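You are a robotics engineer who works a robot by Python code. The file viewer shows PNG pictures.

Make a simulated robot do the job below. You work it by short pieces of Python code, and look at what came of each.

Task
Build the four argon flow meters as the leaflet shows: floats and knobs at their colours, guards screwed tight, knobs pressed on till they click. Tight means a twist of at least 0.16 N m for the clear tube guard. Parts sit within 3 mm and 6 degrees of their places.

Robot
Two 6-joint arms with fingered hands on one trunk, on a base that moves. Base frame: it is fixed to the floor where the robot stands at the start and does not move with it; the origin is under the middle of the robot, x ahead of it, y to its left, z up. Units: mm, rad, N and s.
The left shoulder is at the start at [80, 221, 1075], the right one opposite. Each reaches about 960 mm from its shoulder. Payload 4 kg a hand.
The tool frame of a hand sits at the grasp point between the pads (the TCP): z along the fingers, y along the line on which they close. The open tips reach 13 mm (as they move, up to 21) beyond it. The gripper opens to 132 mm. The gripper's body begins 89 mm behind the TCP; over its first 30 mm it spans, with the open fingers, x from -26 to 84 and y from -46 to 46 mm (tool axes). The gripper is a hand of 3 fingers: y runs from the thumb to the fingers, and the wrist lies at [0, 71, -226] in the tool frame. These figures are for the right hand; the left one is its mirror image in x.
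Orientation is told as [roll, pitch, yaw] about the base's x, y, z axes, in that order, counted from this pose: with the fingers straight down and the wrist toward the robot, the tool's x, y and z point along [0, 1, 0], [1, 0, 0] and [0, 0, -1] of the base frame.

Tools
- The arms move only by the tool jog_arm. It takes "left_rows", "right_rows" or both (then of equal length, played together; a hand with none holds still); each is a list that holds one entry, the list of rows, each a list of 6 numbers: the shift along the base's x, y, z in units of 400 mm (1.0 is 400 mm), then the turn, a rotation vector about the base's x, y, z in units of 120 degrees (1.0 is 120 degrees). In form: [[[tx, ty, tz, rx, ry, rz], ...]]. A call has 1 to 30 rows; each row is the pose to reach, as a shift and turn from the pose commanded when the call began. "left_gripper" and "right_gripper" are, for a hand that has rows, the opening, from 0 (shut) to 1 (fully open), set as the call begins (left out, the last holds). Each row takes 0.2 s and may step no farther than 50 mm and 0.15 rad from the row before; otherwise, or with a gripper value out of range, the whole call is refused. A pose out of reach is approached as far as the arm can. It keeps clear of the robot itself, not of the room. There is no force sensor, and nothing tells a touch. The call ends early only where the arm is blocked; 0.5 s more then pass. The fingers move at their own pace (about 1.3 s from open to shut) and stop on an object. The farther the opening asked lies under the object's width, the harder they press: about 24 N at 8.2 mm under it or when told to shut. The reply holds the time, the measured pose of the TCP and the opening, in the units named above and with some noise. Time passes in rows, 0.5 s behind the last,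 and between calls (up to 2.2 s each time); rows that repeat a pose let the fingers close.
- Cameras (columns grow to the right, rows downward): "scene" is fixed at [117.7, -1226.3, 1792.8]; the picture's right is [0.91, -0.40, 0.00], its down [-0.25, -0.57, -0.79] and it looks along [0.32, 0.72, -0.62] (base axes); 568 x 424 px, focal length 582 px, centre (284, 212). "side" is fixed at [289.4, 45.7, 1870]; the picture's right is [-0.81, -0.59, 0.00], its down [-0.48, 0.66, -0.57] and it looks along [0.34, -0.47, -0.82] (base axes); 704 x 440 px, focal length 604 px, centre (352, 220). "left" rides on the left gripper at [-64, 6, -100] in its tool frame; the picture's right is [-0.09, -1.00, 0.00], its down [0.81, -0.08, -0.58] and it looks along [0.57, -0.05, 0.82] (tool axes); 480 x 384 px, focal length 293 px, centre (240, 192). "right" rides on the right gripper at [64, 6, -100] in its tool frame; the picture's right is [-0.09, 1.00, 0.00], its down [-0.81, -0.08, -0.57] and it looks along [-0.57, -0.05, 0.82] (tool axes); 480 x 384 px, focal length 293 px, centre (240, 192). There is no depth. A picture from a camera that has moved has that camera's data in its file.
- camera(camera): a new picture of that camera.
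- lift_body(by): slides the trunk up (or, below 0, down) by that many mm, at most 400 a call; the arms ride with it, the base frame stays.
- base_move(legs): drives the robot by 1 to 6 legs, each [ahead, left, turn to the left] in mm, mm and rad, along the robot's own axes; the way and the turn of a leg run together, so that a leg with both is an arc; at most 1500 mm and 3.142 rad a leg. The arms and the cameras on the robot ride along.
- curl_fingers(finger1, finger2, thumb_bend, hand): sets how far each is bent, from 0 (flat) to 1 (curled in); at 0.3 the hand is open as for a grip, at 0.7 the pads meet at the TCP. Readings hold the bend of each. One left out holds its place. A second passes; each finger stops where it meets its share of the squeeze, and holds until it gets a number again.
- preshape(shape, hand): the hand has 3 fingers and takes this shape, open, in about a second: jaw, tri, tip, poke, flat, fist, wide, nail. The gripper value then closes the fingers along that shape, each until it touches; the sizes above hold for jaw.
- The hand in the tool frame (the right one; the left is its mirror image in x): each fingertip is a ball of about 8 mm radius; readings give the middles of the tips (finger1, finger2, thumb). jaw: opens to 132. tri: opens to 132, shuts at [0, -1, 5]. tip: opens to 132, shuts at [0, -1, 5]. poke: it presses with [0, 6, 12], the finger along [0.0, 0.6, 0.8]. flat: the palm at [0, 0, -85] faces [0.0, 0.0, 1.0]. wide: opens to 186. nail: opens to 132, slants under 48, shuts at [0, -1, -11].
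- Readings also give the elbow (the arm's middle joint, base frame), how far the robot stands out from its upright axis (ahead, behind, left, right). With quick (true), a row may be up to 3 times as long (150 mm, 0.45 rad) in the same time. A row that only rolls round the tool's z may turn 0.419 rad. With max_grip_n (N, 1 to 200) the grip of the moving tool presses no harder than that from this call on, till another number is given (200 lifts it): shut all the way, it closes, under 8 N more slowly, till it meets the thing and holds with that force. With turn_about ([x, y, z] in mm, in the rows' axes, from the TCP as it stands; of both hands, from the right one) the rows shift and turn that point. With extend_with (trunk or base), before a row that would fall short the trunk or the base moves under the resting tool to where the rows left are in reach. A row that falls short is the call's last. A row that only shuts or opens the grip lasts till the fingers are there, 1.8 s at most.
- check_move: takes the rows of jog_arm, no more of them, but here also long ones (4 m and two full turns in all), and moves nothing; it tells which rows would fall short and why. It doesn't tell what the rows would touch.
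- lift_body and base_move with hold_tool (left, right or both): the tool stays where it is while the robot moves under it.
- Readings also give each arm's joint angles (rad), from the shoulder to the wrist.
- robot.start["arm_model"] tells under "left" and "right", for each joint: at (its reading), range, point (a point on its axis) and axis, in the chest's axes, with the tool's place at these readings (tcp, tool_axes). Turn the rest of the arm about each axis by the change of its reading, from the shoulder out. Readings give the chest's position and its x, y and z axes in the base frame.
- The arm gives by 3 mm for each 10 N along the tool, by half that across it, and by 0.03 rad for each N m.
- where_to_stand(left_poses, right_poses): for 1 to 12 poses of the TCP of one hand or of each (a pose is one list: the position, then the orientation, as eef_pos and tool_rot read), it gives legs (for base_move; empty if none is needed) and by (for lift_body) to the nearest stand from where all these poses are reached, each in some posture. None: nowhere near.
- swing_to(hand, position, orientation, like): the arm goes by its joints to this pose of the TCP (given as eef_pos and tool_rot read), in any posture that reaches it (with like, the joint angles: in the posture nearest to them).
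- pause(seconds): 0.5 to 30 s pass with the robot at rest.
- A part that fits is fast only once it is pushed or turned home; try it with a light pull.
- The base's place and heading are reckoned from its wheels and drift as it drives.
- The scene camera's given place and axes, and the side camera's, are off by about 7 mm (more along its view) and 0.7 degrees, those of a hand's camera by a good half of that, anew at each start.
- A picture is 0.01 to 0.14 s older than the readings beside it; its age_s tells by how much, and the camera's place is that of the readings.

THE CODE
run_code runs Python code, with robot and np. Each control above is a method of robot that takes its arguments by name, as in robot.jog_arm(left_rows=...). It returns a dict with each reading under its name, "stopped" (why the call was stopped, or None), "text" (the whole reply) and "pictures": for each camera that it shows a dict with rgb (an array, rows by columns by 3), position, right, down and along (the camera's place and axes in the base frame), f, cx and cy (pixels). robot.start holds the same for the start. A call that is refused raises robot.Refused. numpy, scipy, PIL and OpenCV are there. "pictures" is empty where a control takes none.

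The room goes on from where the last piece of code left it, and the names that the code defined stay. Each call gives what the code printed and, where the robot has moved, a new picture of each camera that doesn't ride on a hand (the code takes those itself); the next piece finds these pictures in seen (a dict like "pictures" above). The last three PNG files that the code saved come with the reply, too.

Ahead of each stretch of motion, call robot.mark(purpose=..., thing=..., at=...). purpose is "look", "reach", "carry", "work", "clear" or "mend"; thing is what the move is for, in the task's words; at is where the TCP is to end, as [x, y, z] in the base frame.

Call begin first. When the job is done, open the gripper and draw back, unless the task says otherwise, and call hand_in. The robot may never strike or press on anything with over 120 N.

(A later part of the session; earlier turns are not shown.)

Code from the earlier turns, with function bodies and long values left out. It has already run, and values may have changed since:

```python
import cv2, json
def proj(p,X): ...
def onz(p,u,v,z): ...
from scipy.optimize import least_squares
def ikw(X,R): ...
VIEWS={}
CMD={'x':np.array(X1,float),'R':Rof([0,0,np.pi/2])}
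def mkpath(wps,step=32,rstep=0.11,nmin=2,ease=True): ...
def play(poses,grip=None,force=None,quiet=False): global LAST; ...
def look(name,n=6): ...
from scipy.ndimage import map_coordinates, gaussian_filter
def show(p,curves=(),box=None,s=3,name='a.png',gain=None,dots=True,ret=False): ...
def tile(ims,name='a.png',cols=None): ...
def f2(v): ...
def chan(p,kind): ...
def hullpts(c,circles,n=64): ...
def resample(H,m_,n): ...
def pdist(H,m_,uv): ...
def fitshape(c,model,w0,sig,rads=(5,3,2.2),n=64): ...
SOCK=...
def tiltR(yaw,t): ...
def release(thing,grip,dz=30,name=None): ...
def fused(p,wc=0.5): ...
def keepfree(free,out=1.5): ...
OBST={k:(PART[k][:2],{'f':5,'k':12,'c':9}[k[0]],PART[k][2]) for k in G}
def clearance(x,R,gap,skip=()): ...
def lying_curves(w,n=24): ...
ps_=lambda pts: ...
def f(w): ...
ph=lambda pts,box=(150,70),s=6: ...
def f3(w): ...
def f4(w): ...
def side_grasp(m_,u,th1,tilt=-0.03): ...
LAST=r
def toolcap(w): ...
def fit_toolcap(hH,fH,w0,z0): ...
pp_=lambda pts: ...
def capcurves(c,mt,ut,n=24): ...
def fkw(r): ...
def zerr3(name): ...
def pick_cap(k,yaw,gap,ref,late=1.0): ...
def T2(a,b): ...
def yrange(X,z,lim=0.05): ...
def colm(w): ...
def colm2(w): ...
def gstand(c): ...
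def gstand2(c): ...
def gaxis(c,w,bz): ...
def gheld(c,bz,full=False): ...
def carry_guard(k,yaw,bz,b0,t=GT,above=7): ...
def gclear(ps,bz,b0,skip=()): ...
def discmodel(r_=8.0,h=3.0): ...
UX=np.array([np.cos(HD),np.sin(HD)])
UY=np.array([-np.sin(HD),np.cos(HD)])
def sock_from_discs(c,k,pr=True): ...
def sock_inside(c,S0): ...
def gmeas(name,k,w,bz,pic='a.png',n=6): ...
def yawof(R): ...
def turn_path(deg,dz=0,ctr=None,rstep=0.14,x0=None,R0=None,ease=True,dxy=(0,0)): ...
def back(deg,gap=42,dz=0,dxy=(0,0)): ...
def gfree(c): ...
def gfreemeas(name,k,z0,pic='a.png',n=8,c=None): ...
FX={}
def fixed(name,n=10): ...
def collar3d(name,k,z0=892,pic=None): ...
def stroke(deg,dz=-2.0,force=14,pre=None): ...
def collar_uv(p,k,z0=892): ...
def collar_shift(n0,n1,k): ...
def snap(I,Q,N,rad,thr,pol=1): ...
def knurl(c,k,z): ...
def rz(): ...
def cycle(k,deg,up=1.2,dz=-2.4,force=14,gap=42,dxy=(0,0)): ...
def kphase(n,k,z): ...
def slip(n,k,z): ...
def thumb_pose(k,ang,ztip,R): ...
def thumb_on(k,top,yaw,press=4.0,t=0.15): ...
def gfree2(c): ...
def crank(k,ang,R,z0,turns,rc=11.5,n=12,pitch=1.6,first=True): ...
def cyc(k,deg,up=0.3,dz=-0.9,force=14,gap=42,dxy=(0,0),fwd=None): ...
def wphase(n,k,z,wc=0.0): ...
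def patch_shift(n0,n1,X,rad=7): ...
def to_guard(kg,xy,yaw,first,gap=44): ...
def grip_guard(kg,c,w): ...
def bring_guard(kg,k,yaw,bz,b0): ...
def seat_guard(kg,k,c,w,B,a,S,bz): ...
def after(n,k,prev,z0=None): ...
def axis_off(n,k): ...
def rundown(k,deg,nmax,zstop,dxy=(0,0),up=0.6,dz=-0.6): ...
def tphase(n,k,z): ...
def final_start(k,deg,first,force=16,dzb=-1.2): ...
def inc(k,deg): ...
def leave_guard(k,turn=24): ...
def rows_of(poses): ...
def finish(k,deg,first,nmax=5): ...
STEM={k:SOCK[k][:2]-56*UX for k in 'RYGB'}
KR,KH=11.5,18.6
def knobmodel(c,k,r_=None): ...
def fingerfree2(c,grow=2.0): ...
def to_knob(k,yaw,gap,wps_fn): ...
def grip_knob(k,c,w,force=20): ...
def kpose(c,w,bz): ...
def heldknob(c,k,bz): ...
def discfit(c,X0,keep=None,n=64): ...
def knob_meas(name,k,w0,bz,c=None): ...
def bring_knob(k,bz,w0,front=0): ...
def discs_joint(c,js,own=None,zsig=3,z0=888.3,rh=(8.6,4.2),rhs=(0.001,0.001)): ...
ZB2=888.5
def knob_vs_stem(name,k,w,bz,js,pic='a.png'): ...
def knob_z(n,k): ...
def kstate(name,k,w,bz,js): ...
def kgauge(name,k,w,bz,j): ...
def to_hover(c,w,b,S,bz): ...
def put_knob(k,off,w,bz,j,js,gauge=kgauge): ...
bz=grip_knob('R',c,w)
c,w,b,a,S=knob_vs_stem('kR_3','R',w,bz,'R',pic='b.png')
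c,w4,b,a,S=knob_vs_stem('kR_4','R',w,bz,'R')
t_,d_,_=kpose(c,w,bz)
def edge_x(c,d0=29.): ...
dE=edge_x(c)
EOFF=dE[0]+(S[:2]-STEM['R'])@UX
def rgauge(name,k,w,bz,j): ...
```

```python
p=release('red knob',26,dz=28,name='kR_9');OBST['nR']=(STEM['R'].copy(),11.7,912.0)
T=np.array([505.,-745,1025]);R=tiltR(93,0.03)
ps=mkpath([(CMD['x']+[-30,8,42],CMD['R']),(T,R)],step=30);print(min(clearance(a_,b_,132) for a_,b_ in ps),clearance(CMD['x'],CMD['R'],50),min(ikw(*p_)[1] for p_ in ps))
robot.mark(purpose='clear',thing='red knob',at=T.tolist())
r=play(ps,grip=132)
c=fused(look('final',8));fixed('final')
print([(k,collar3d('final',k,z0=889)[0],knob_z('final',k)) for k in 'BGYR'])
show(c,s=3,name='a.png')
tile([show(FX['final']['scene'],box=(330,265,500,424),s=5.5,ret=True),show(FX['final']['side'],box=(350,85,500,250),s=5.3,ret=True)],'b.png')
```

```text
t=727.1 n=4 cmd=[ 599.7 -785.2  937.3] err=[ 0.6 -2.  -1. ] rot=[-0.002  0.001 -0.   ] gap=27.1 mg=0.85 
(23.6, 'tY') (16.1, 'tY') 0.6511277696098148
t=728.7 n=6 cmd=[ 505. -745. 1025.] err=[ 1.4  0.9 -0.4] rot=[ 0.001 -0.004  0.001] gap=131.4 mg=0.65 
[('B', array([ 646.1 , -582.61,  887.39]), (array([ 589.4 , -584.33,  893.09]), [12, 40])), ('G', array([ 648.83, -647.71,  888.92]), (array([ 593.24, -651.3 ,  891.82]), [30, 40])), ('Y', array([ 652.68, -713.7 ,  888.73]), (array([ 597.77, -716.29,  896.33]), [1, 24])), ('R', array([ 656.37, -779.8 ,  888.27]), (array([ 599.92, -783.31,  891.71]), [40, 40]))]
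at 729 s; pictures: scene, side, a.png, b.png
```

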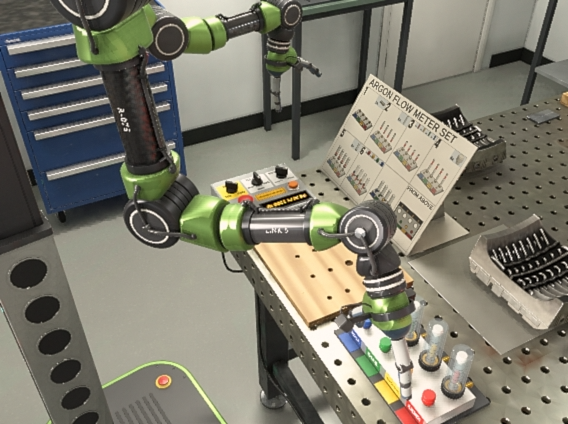

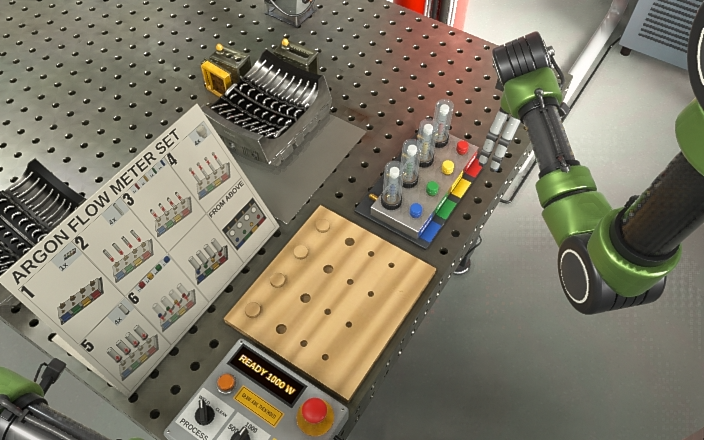

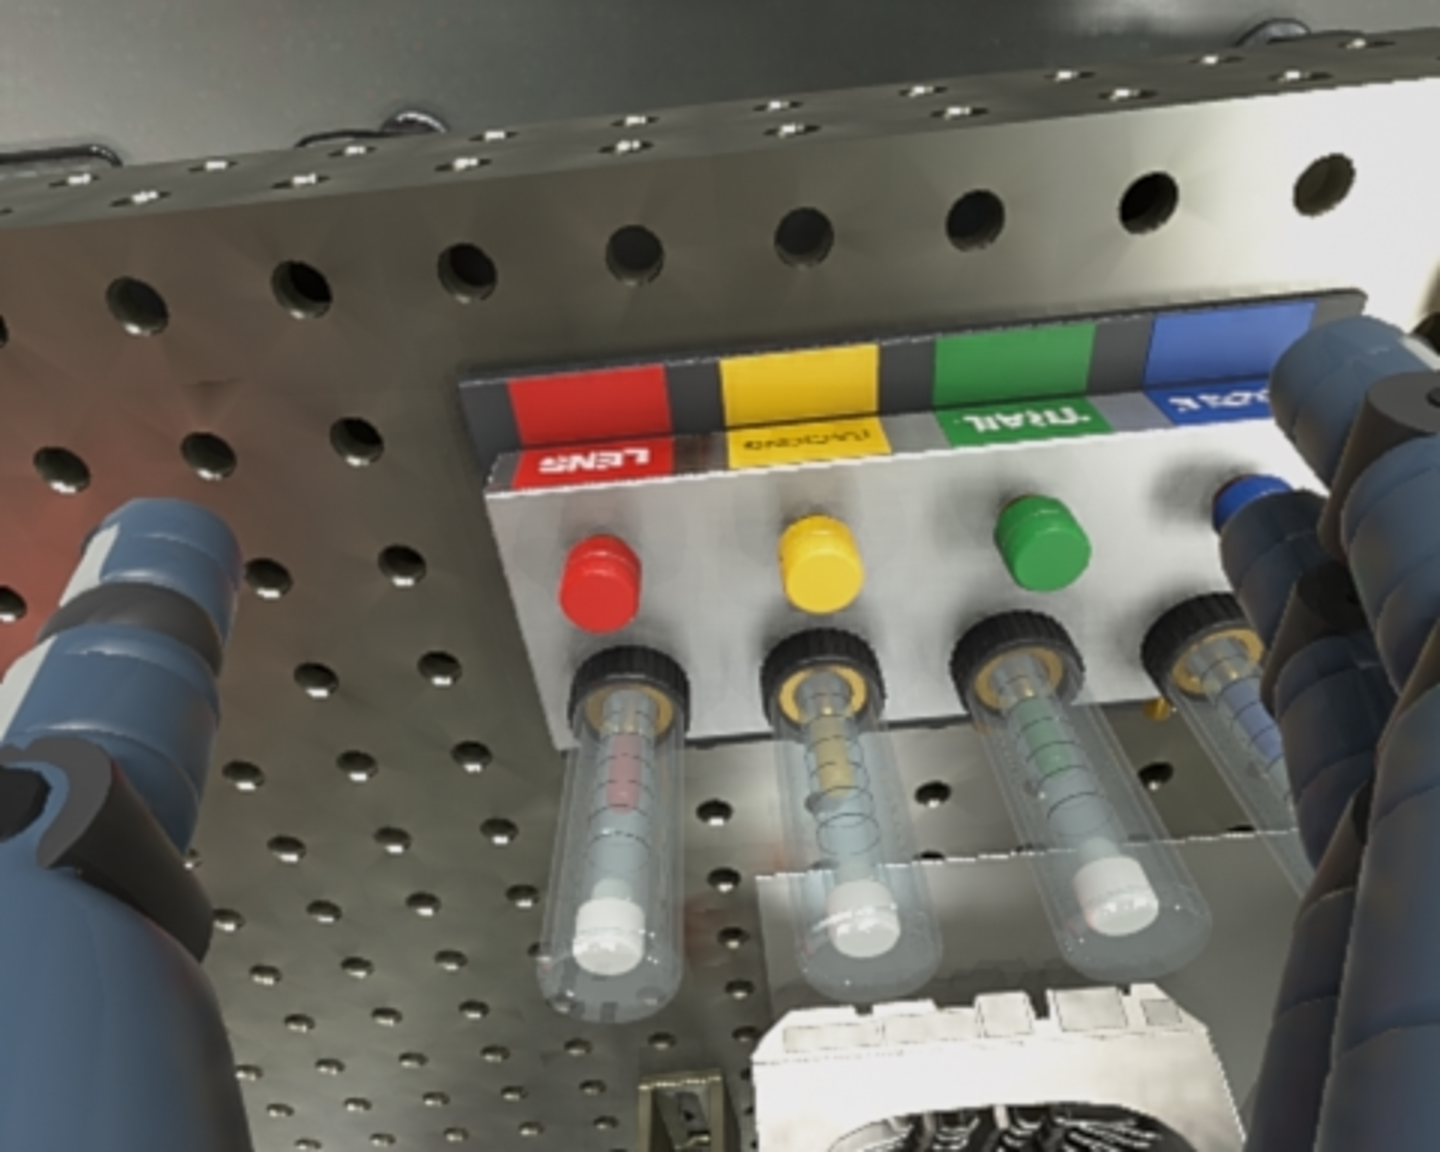

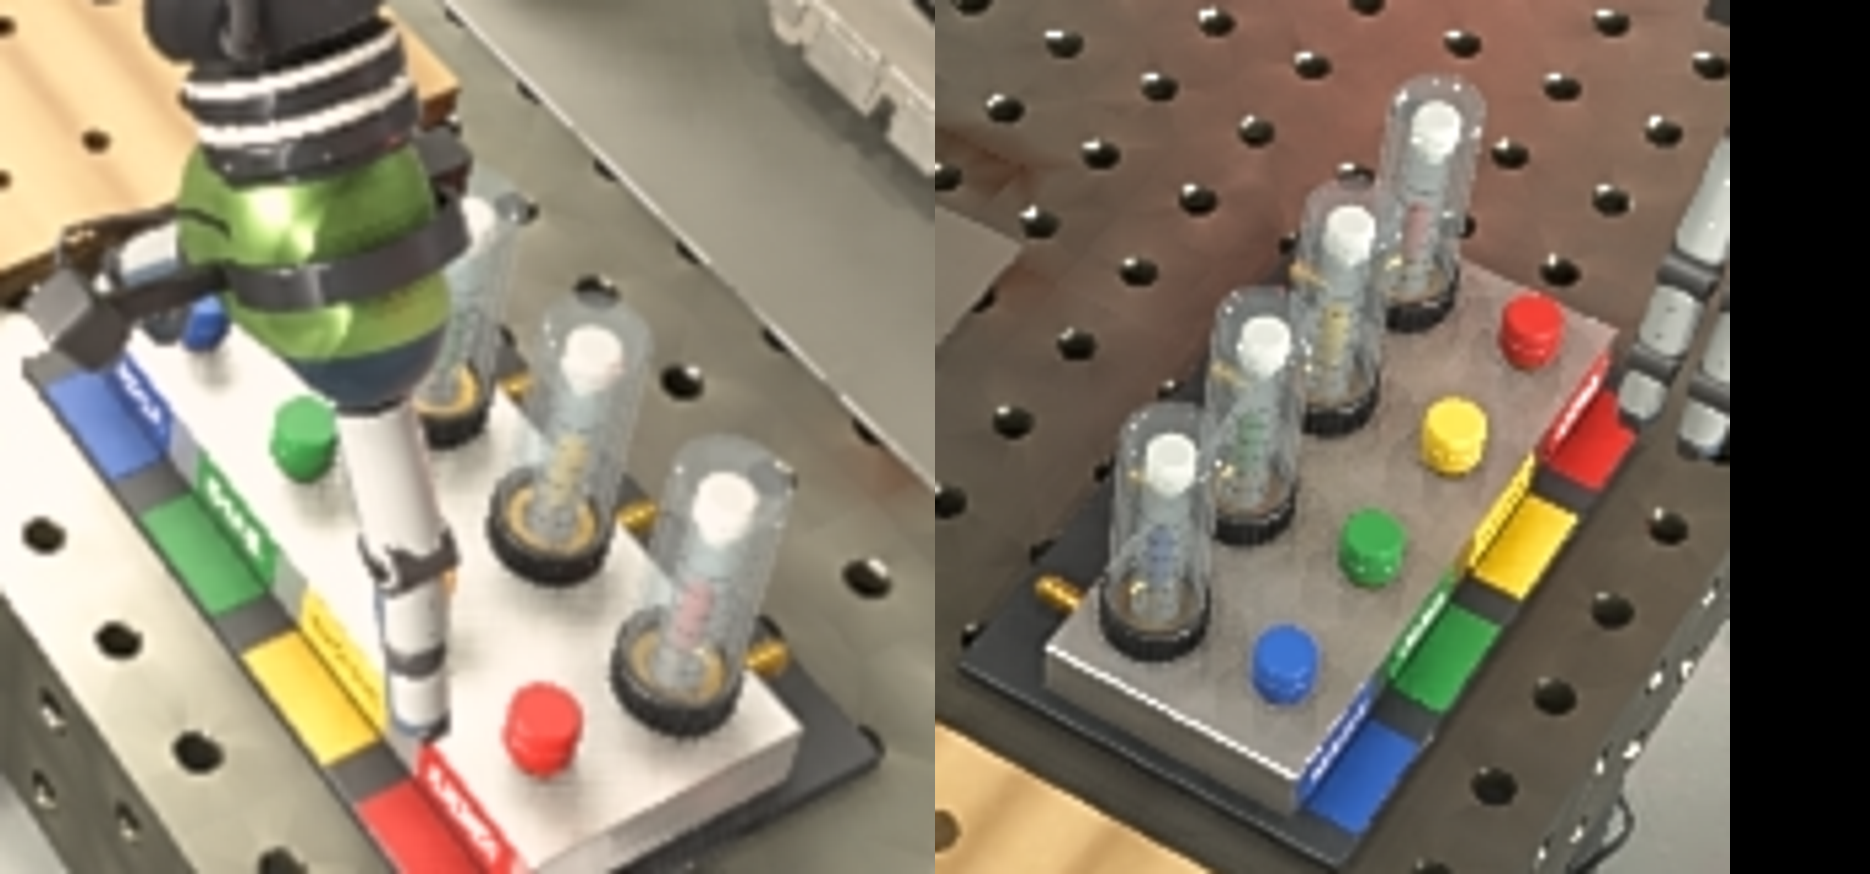

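```python
c=fused(VIEWS['final']);pd=FX['final']['side'];ps=FX['final']['scene']
def multi(views,cs,ch,thr,w0,pol=1):
    w=np.array(w0,float)
    for rad in(3.5,2.5,2):
        Es=[]
        for p in views:
            I=gaussian_filter(chan(p,ch),0.45);Q,N=resample(*hullpts(p,cs(w)),48);U,ok=snap(I,Q,N,rad,thr,pol);Es.append(U[ok])
        s=least_squares(lambda v:np.concatenate([pdist(*hullpts(p,cs(v)),U)/0.25 for p,U in zip(views,Es) if len(U)]),w,loss='cauchy');w=s.x
    return w.round(1),[len(U) for U in Es]
kc=lambda v:[(v+[0,0,0.8],KR,None),(v+[0,0,KH-1.2],KR,None),(v+[0,0,KH],KR-1.2,None)]
cc=lambda v:[(v-[0,0,12],9,None),(v-[0,0,1],9,None),(v,8,None)]
for k in 'RYGB':
    vs=[c,pd] if k!='B' else [fused(VIEWS['kB_9']),pd]
    kb=multi(vs,kc,k,20,np.r_[STEM[k],893]);cp=multi([c,pd] if k!='B' else [FX['kB_9']['scene'],pd],cc,'gray',10,np.r_[SOCK[k][:2],988.5])
    print(k,'knob bottom',kb,'vs stem',(kb[0][:2]-STEM[k]).round(1),'| stop top',cp,'vs socket',(cp[0][:2]-SOCK[k][:2]).round(1))
print('knurls now/at tightening: R',wphase('kR_9','R',888.5,0.3),0.1,' Y',wphase('kY_9','Y',888.5,0.3),8.0,' G',wphase('kG_9','G',888.5,0.3),9.5,' B',wphase('kB_9','B',888.5,0.3),10.7)
print([(k,wphase('final',k,888.5,0.5)) for k in 'RYG'])
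p0s=robot.start['pictures'];tile([show(p0s['side'],s=1.3,ret=True),show(pd,s=1.3,ret=True)],'a.png')
show(c,box=(160,160,430,350),s=5.5,name='b.png')
```

```text
R knob bottom (array([ 599.4, -781. ,  894.4]), [48, 48]) vs stem [-0.7  0.7] | stop top (array([ 655.4, -779. ,  990.3]), [48, 46]) vs socket [-0.6 -0.2]
Y knob bottom (array([ 594.2, -715.7,  897.8]), [42, 29]) vs stem [-2.5 -0. ] | stop top (array([ 652.9, -712.5,  990.3]), [44, 48]) vs socket [0.3 0.3]
G knob bottom (array([ 592.7, -649.7,  893.8]), [48, 48]) vs stem [-0.7 -0. ] | stop top (array([ 648.6, -647.2,  990.4]), [48, 48]) vs socket [-0.7 -0.4]
B knob bottom (array([ 589.6, -585. ,  892.3]), [47, 48]) vs stem [-0.4 -0.9] | stop top (array([ 646. , -582.5,  987.4]), [13, 48]) vs socket [ 0.1 -1.3]
knurls now/at tightening: R (5.6, 33) 0.1  Y (6.7, 52) 8.0  G (8.1, 47) 9.5  B (11.4, 5) 10.7
[('R', (0.8, 97)), ('Y', (8.8, 88)), ('G', (9.7, 55))]
at 729 s; pictures: a.png, b.png
```

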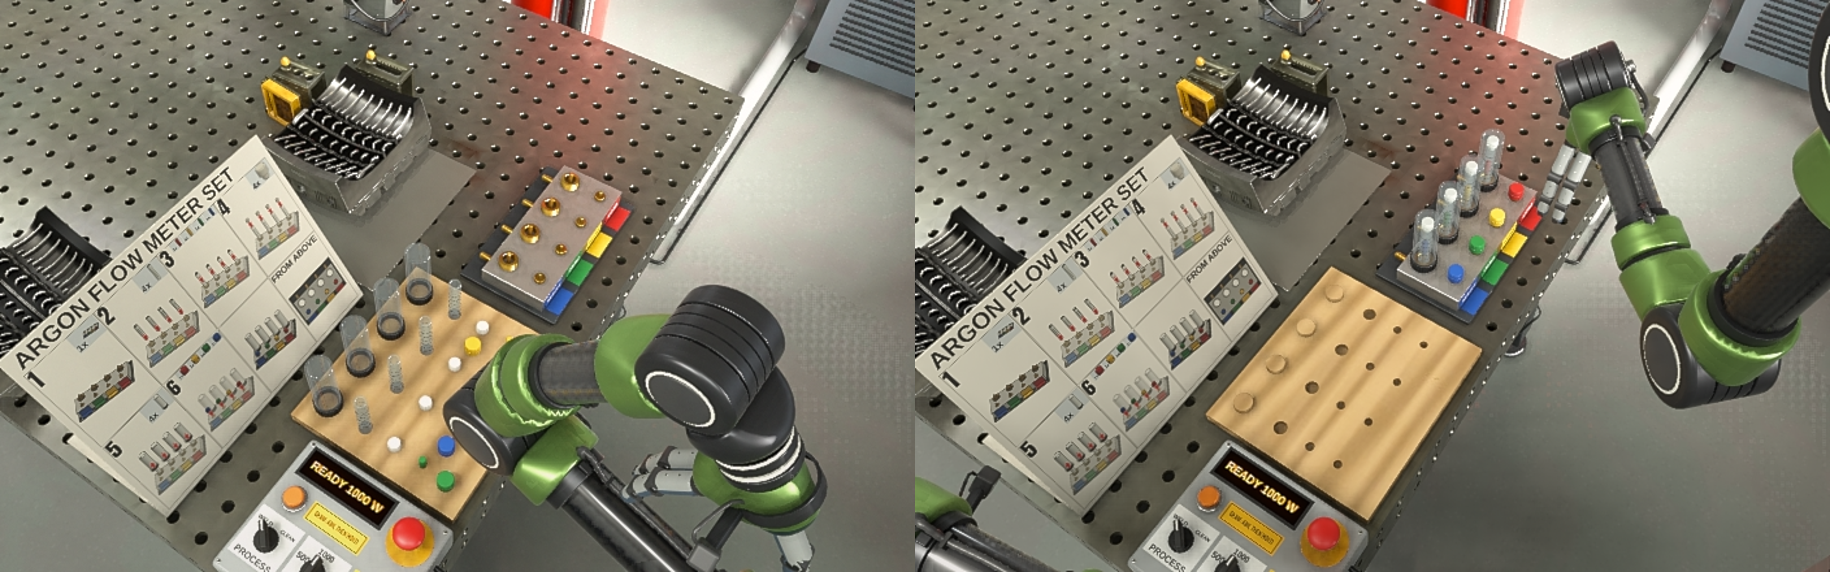

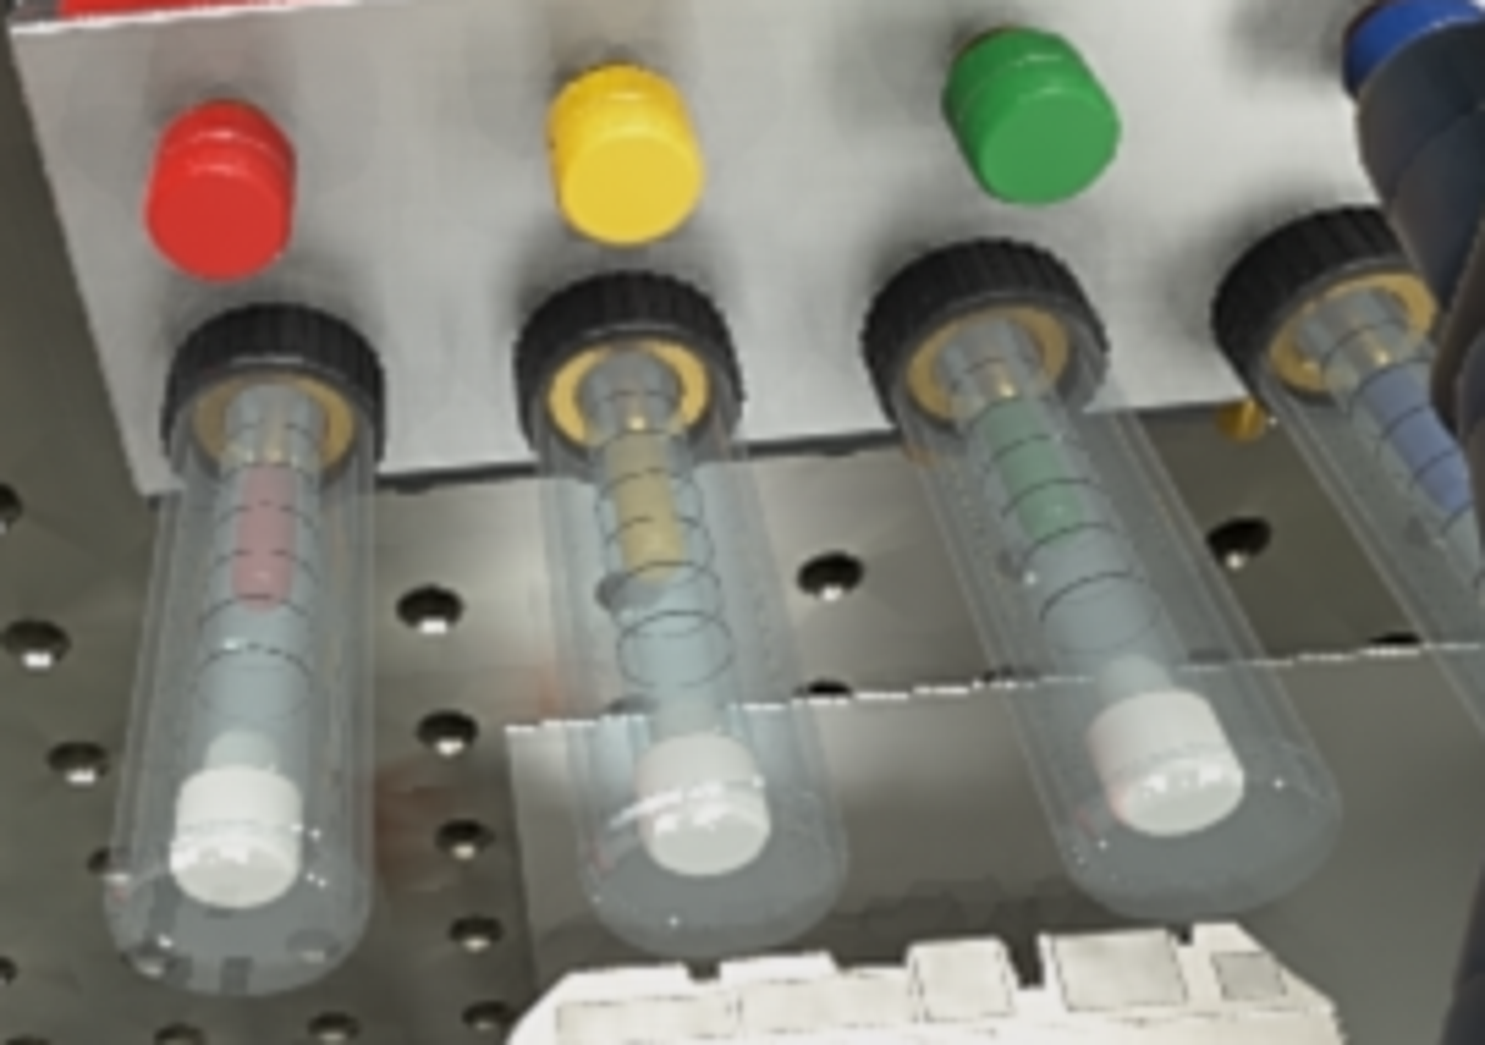

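Request:
hand_in()

```text
Handed in.
```

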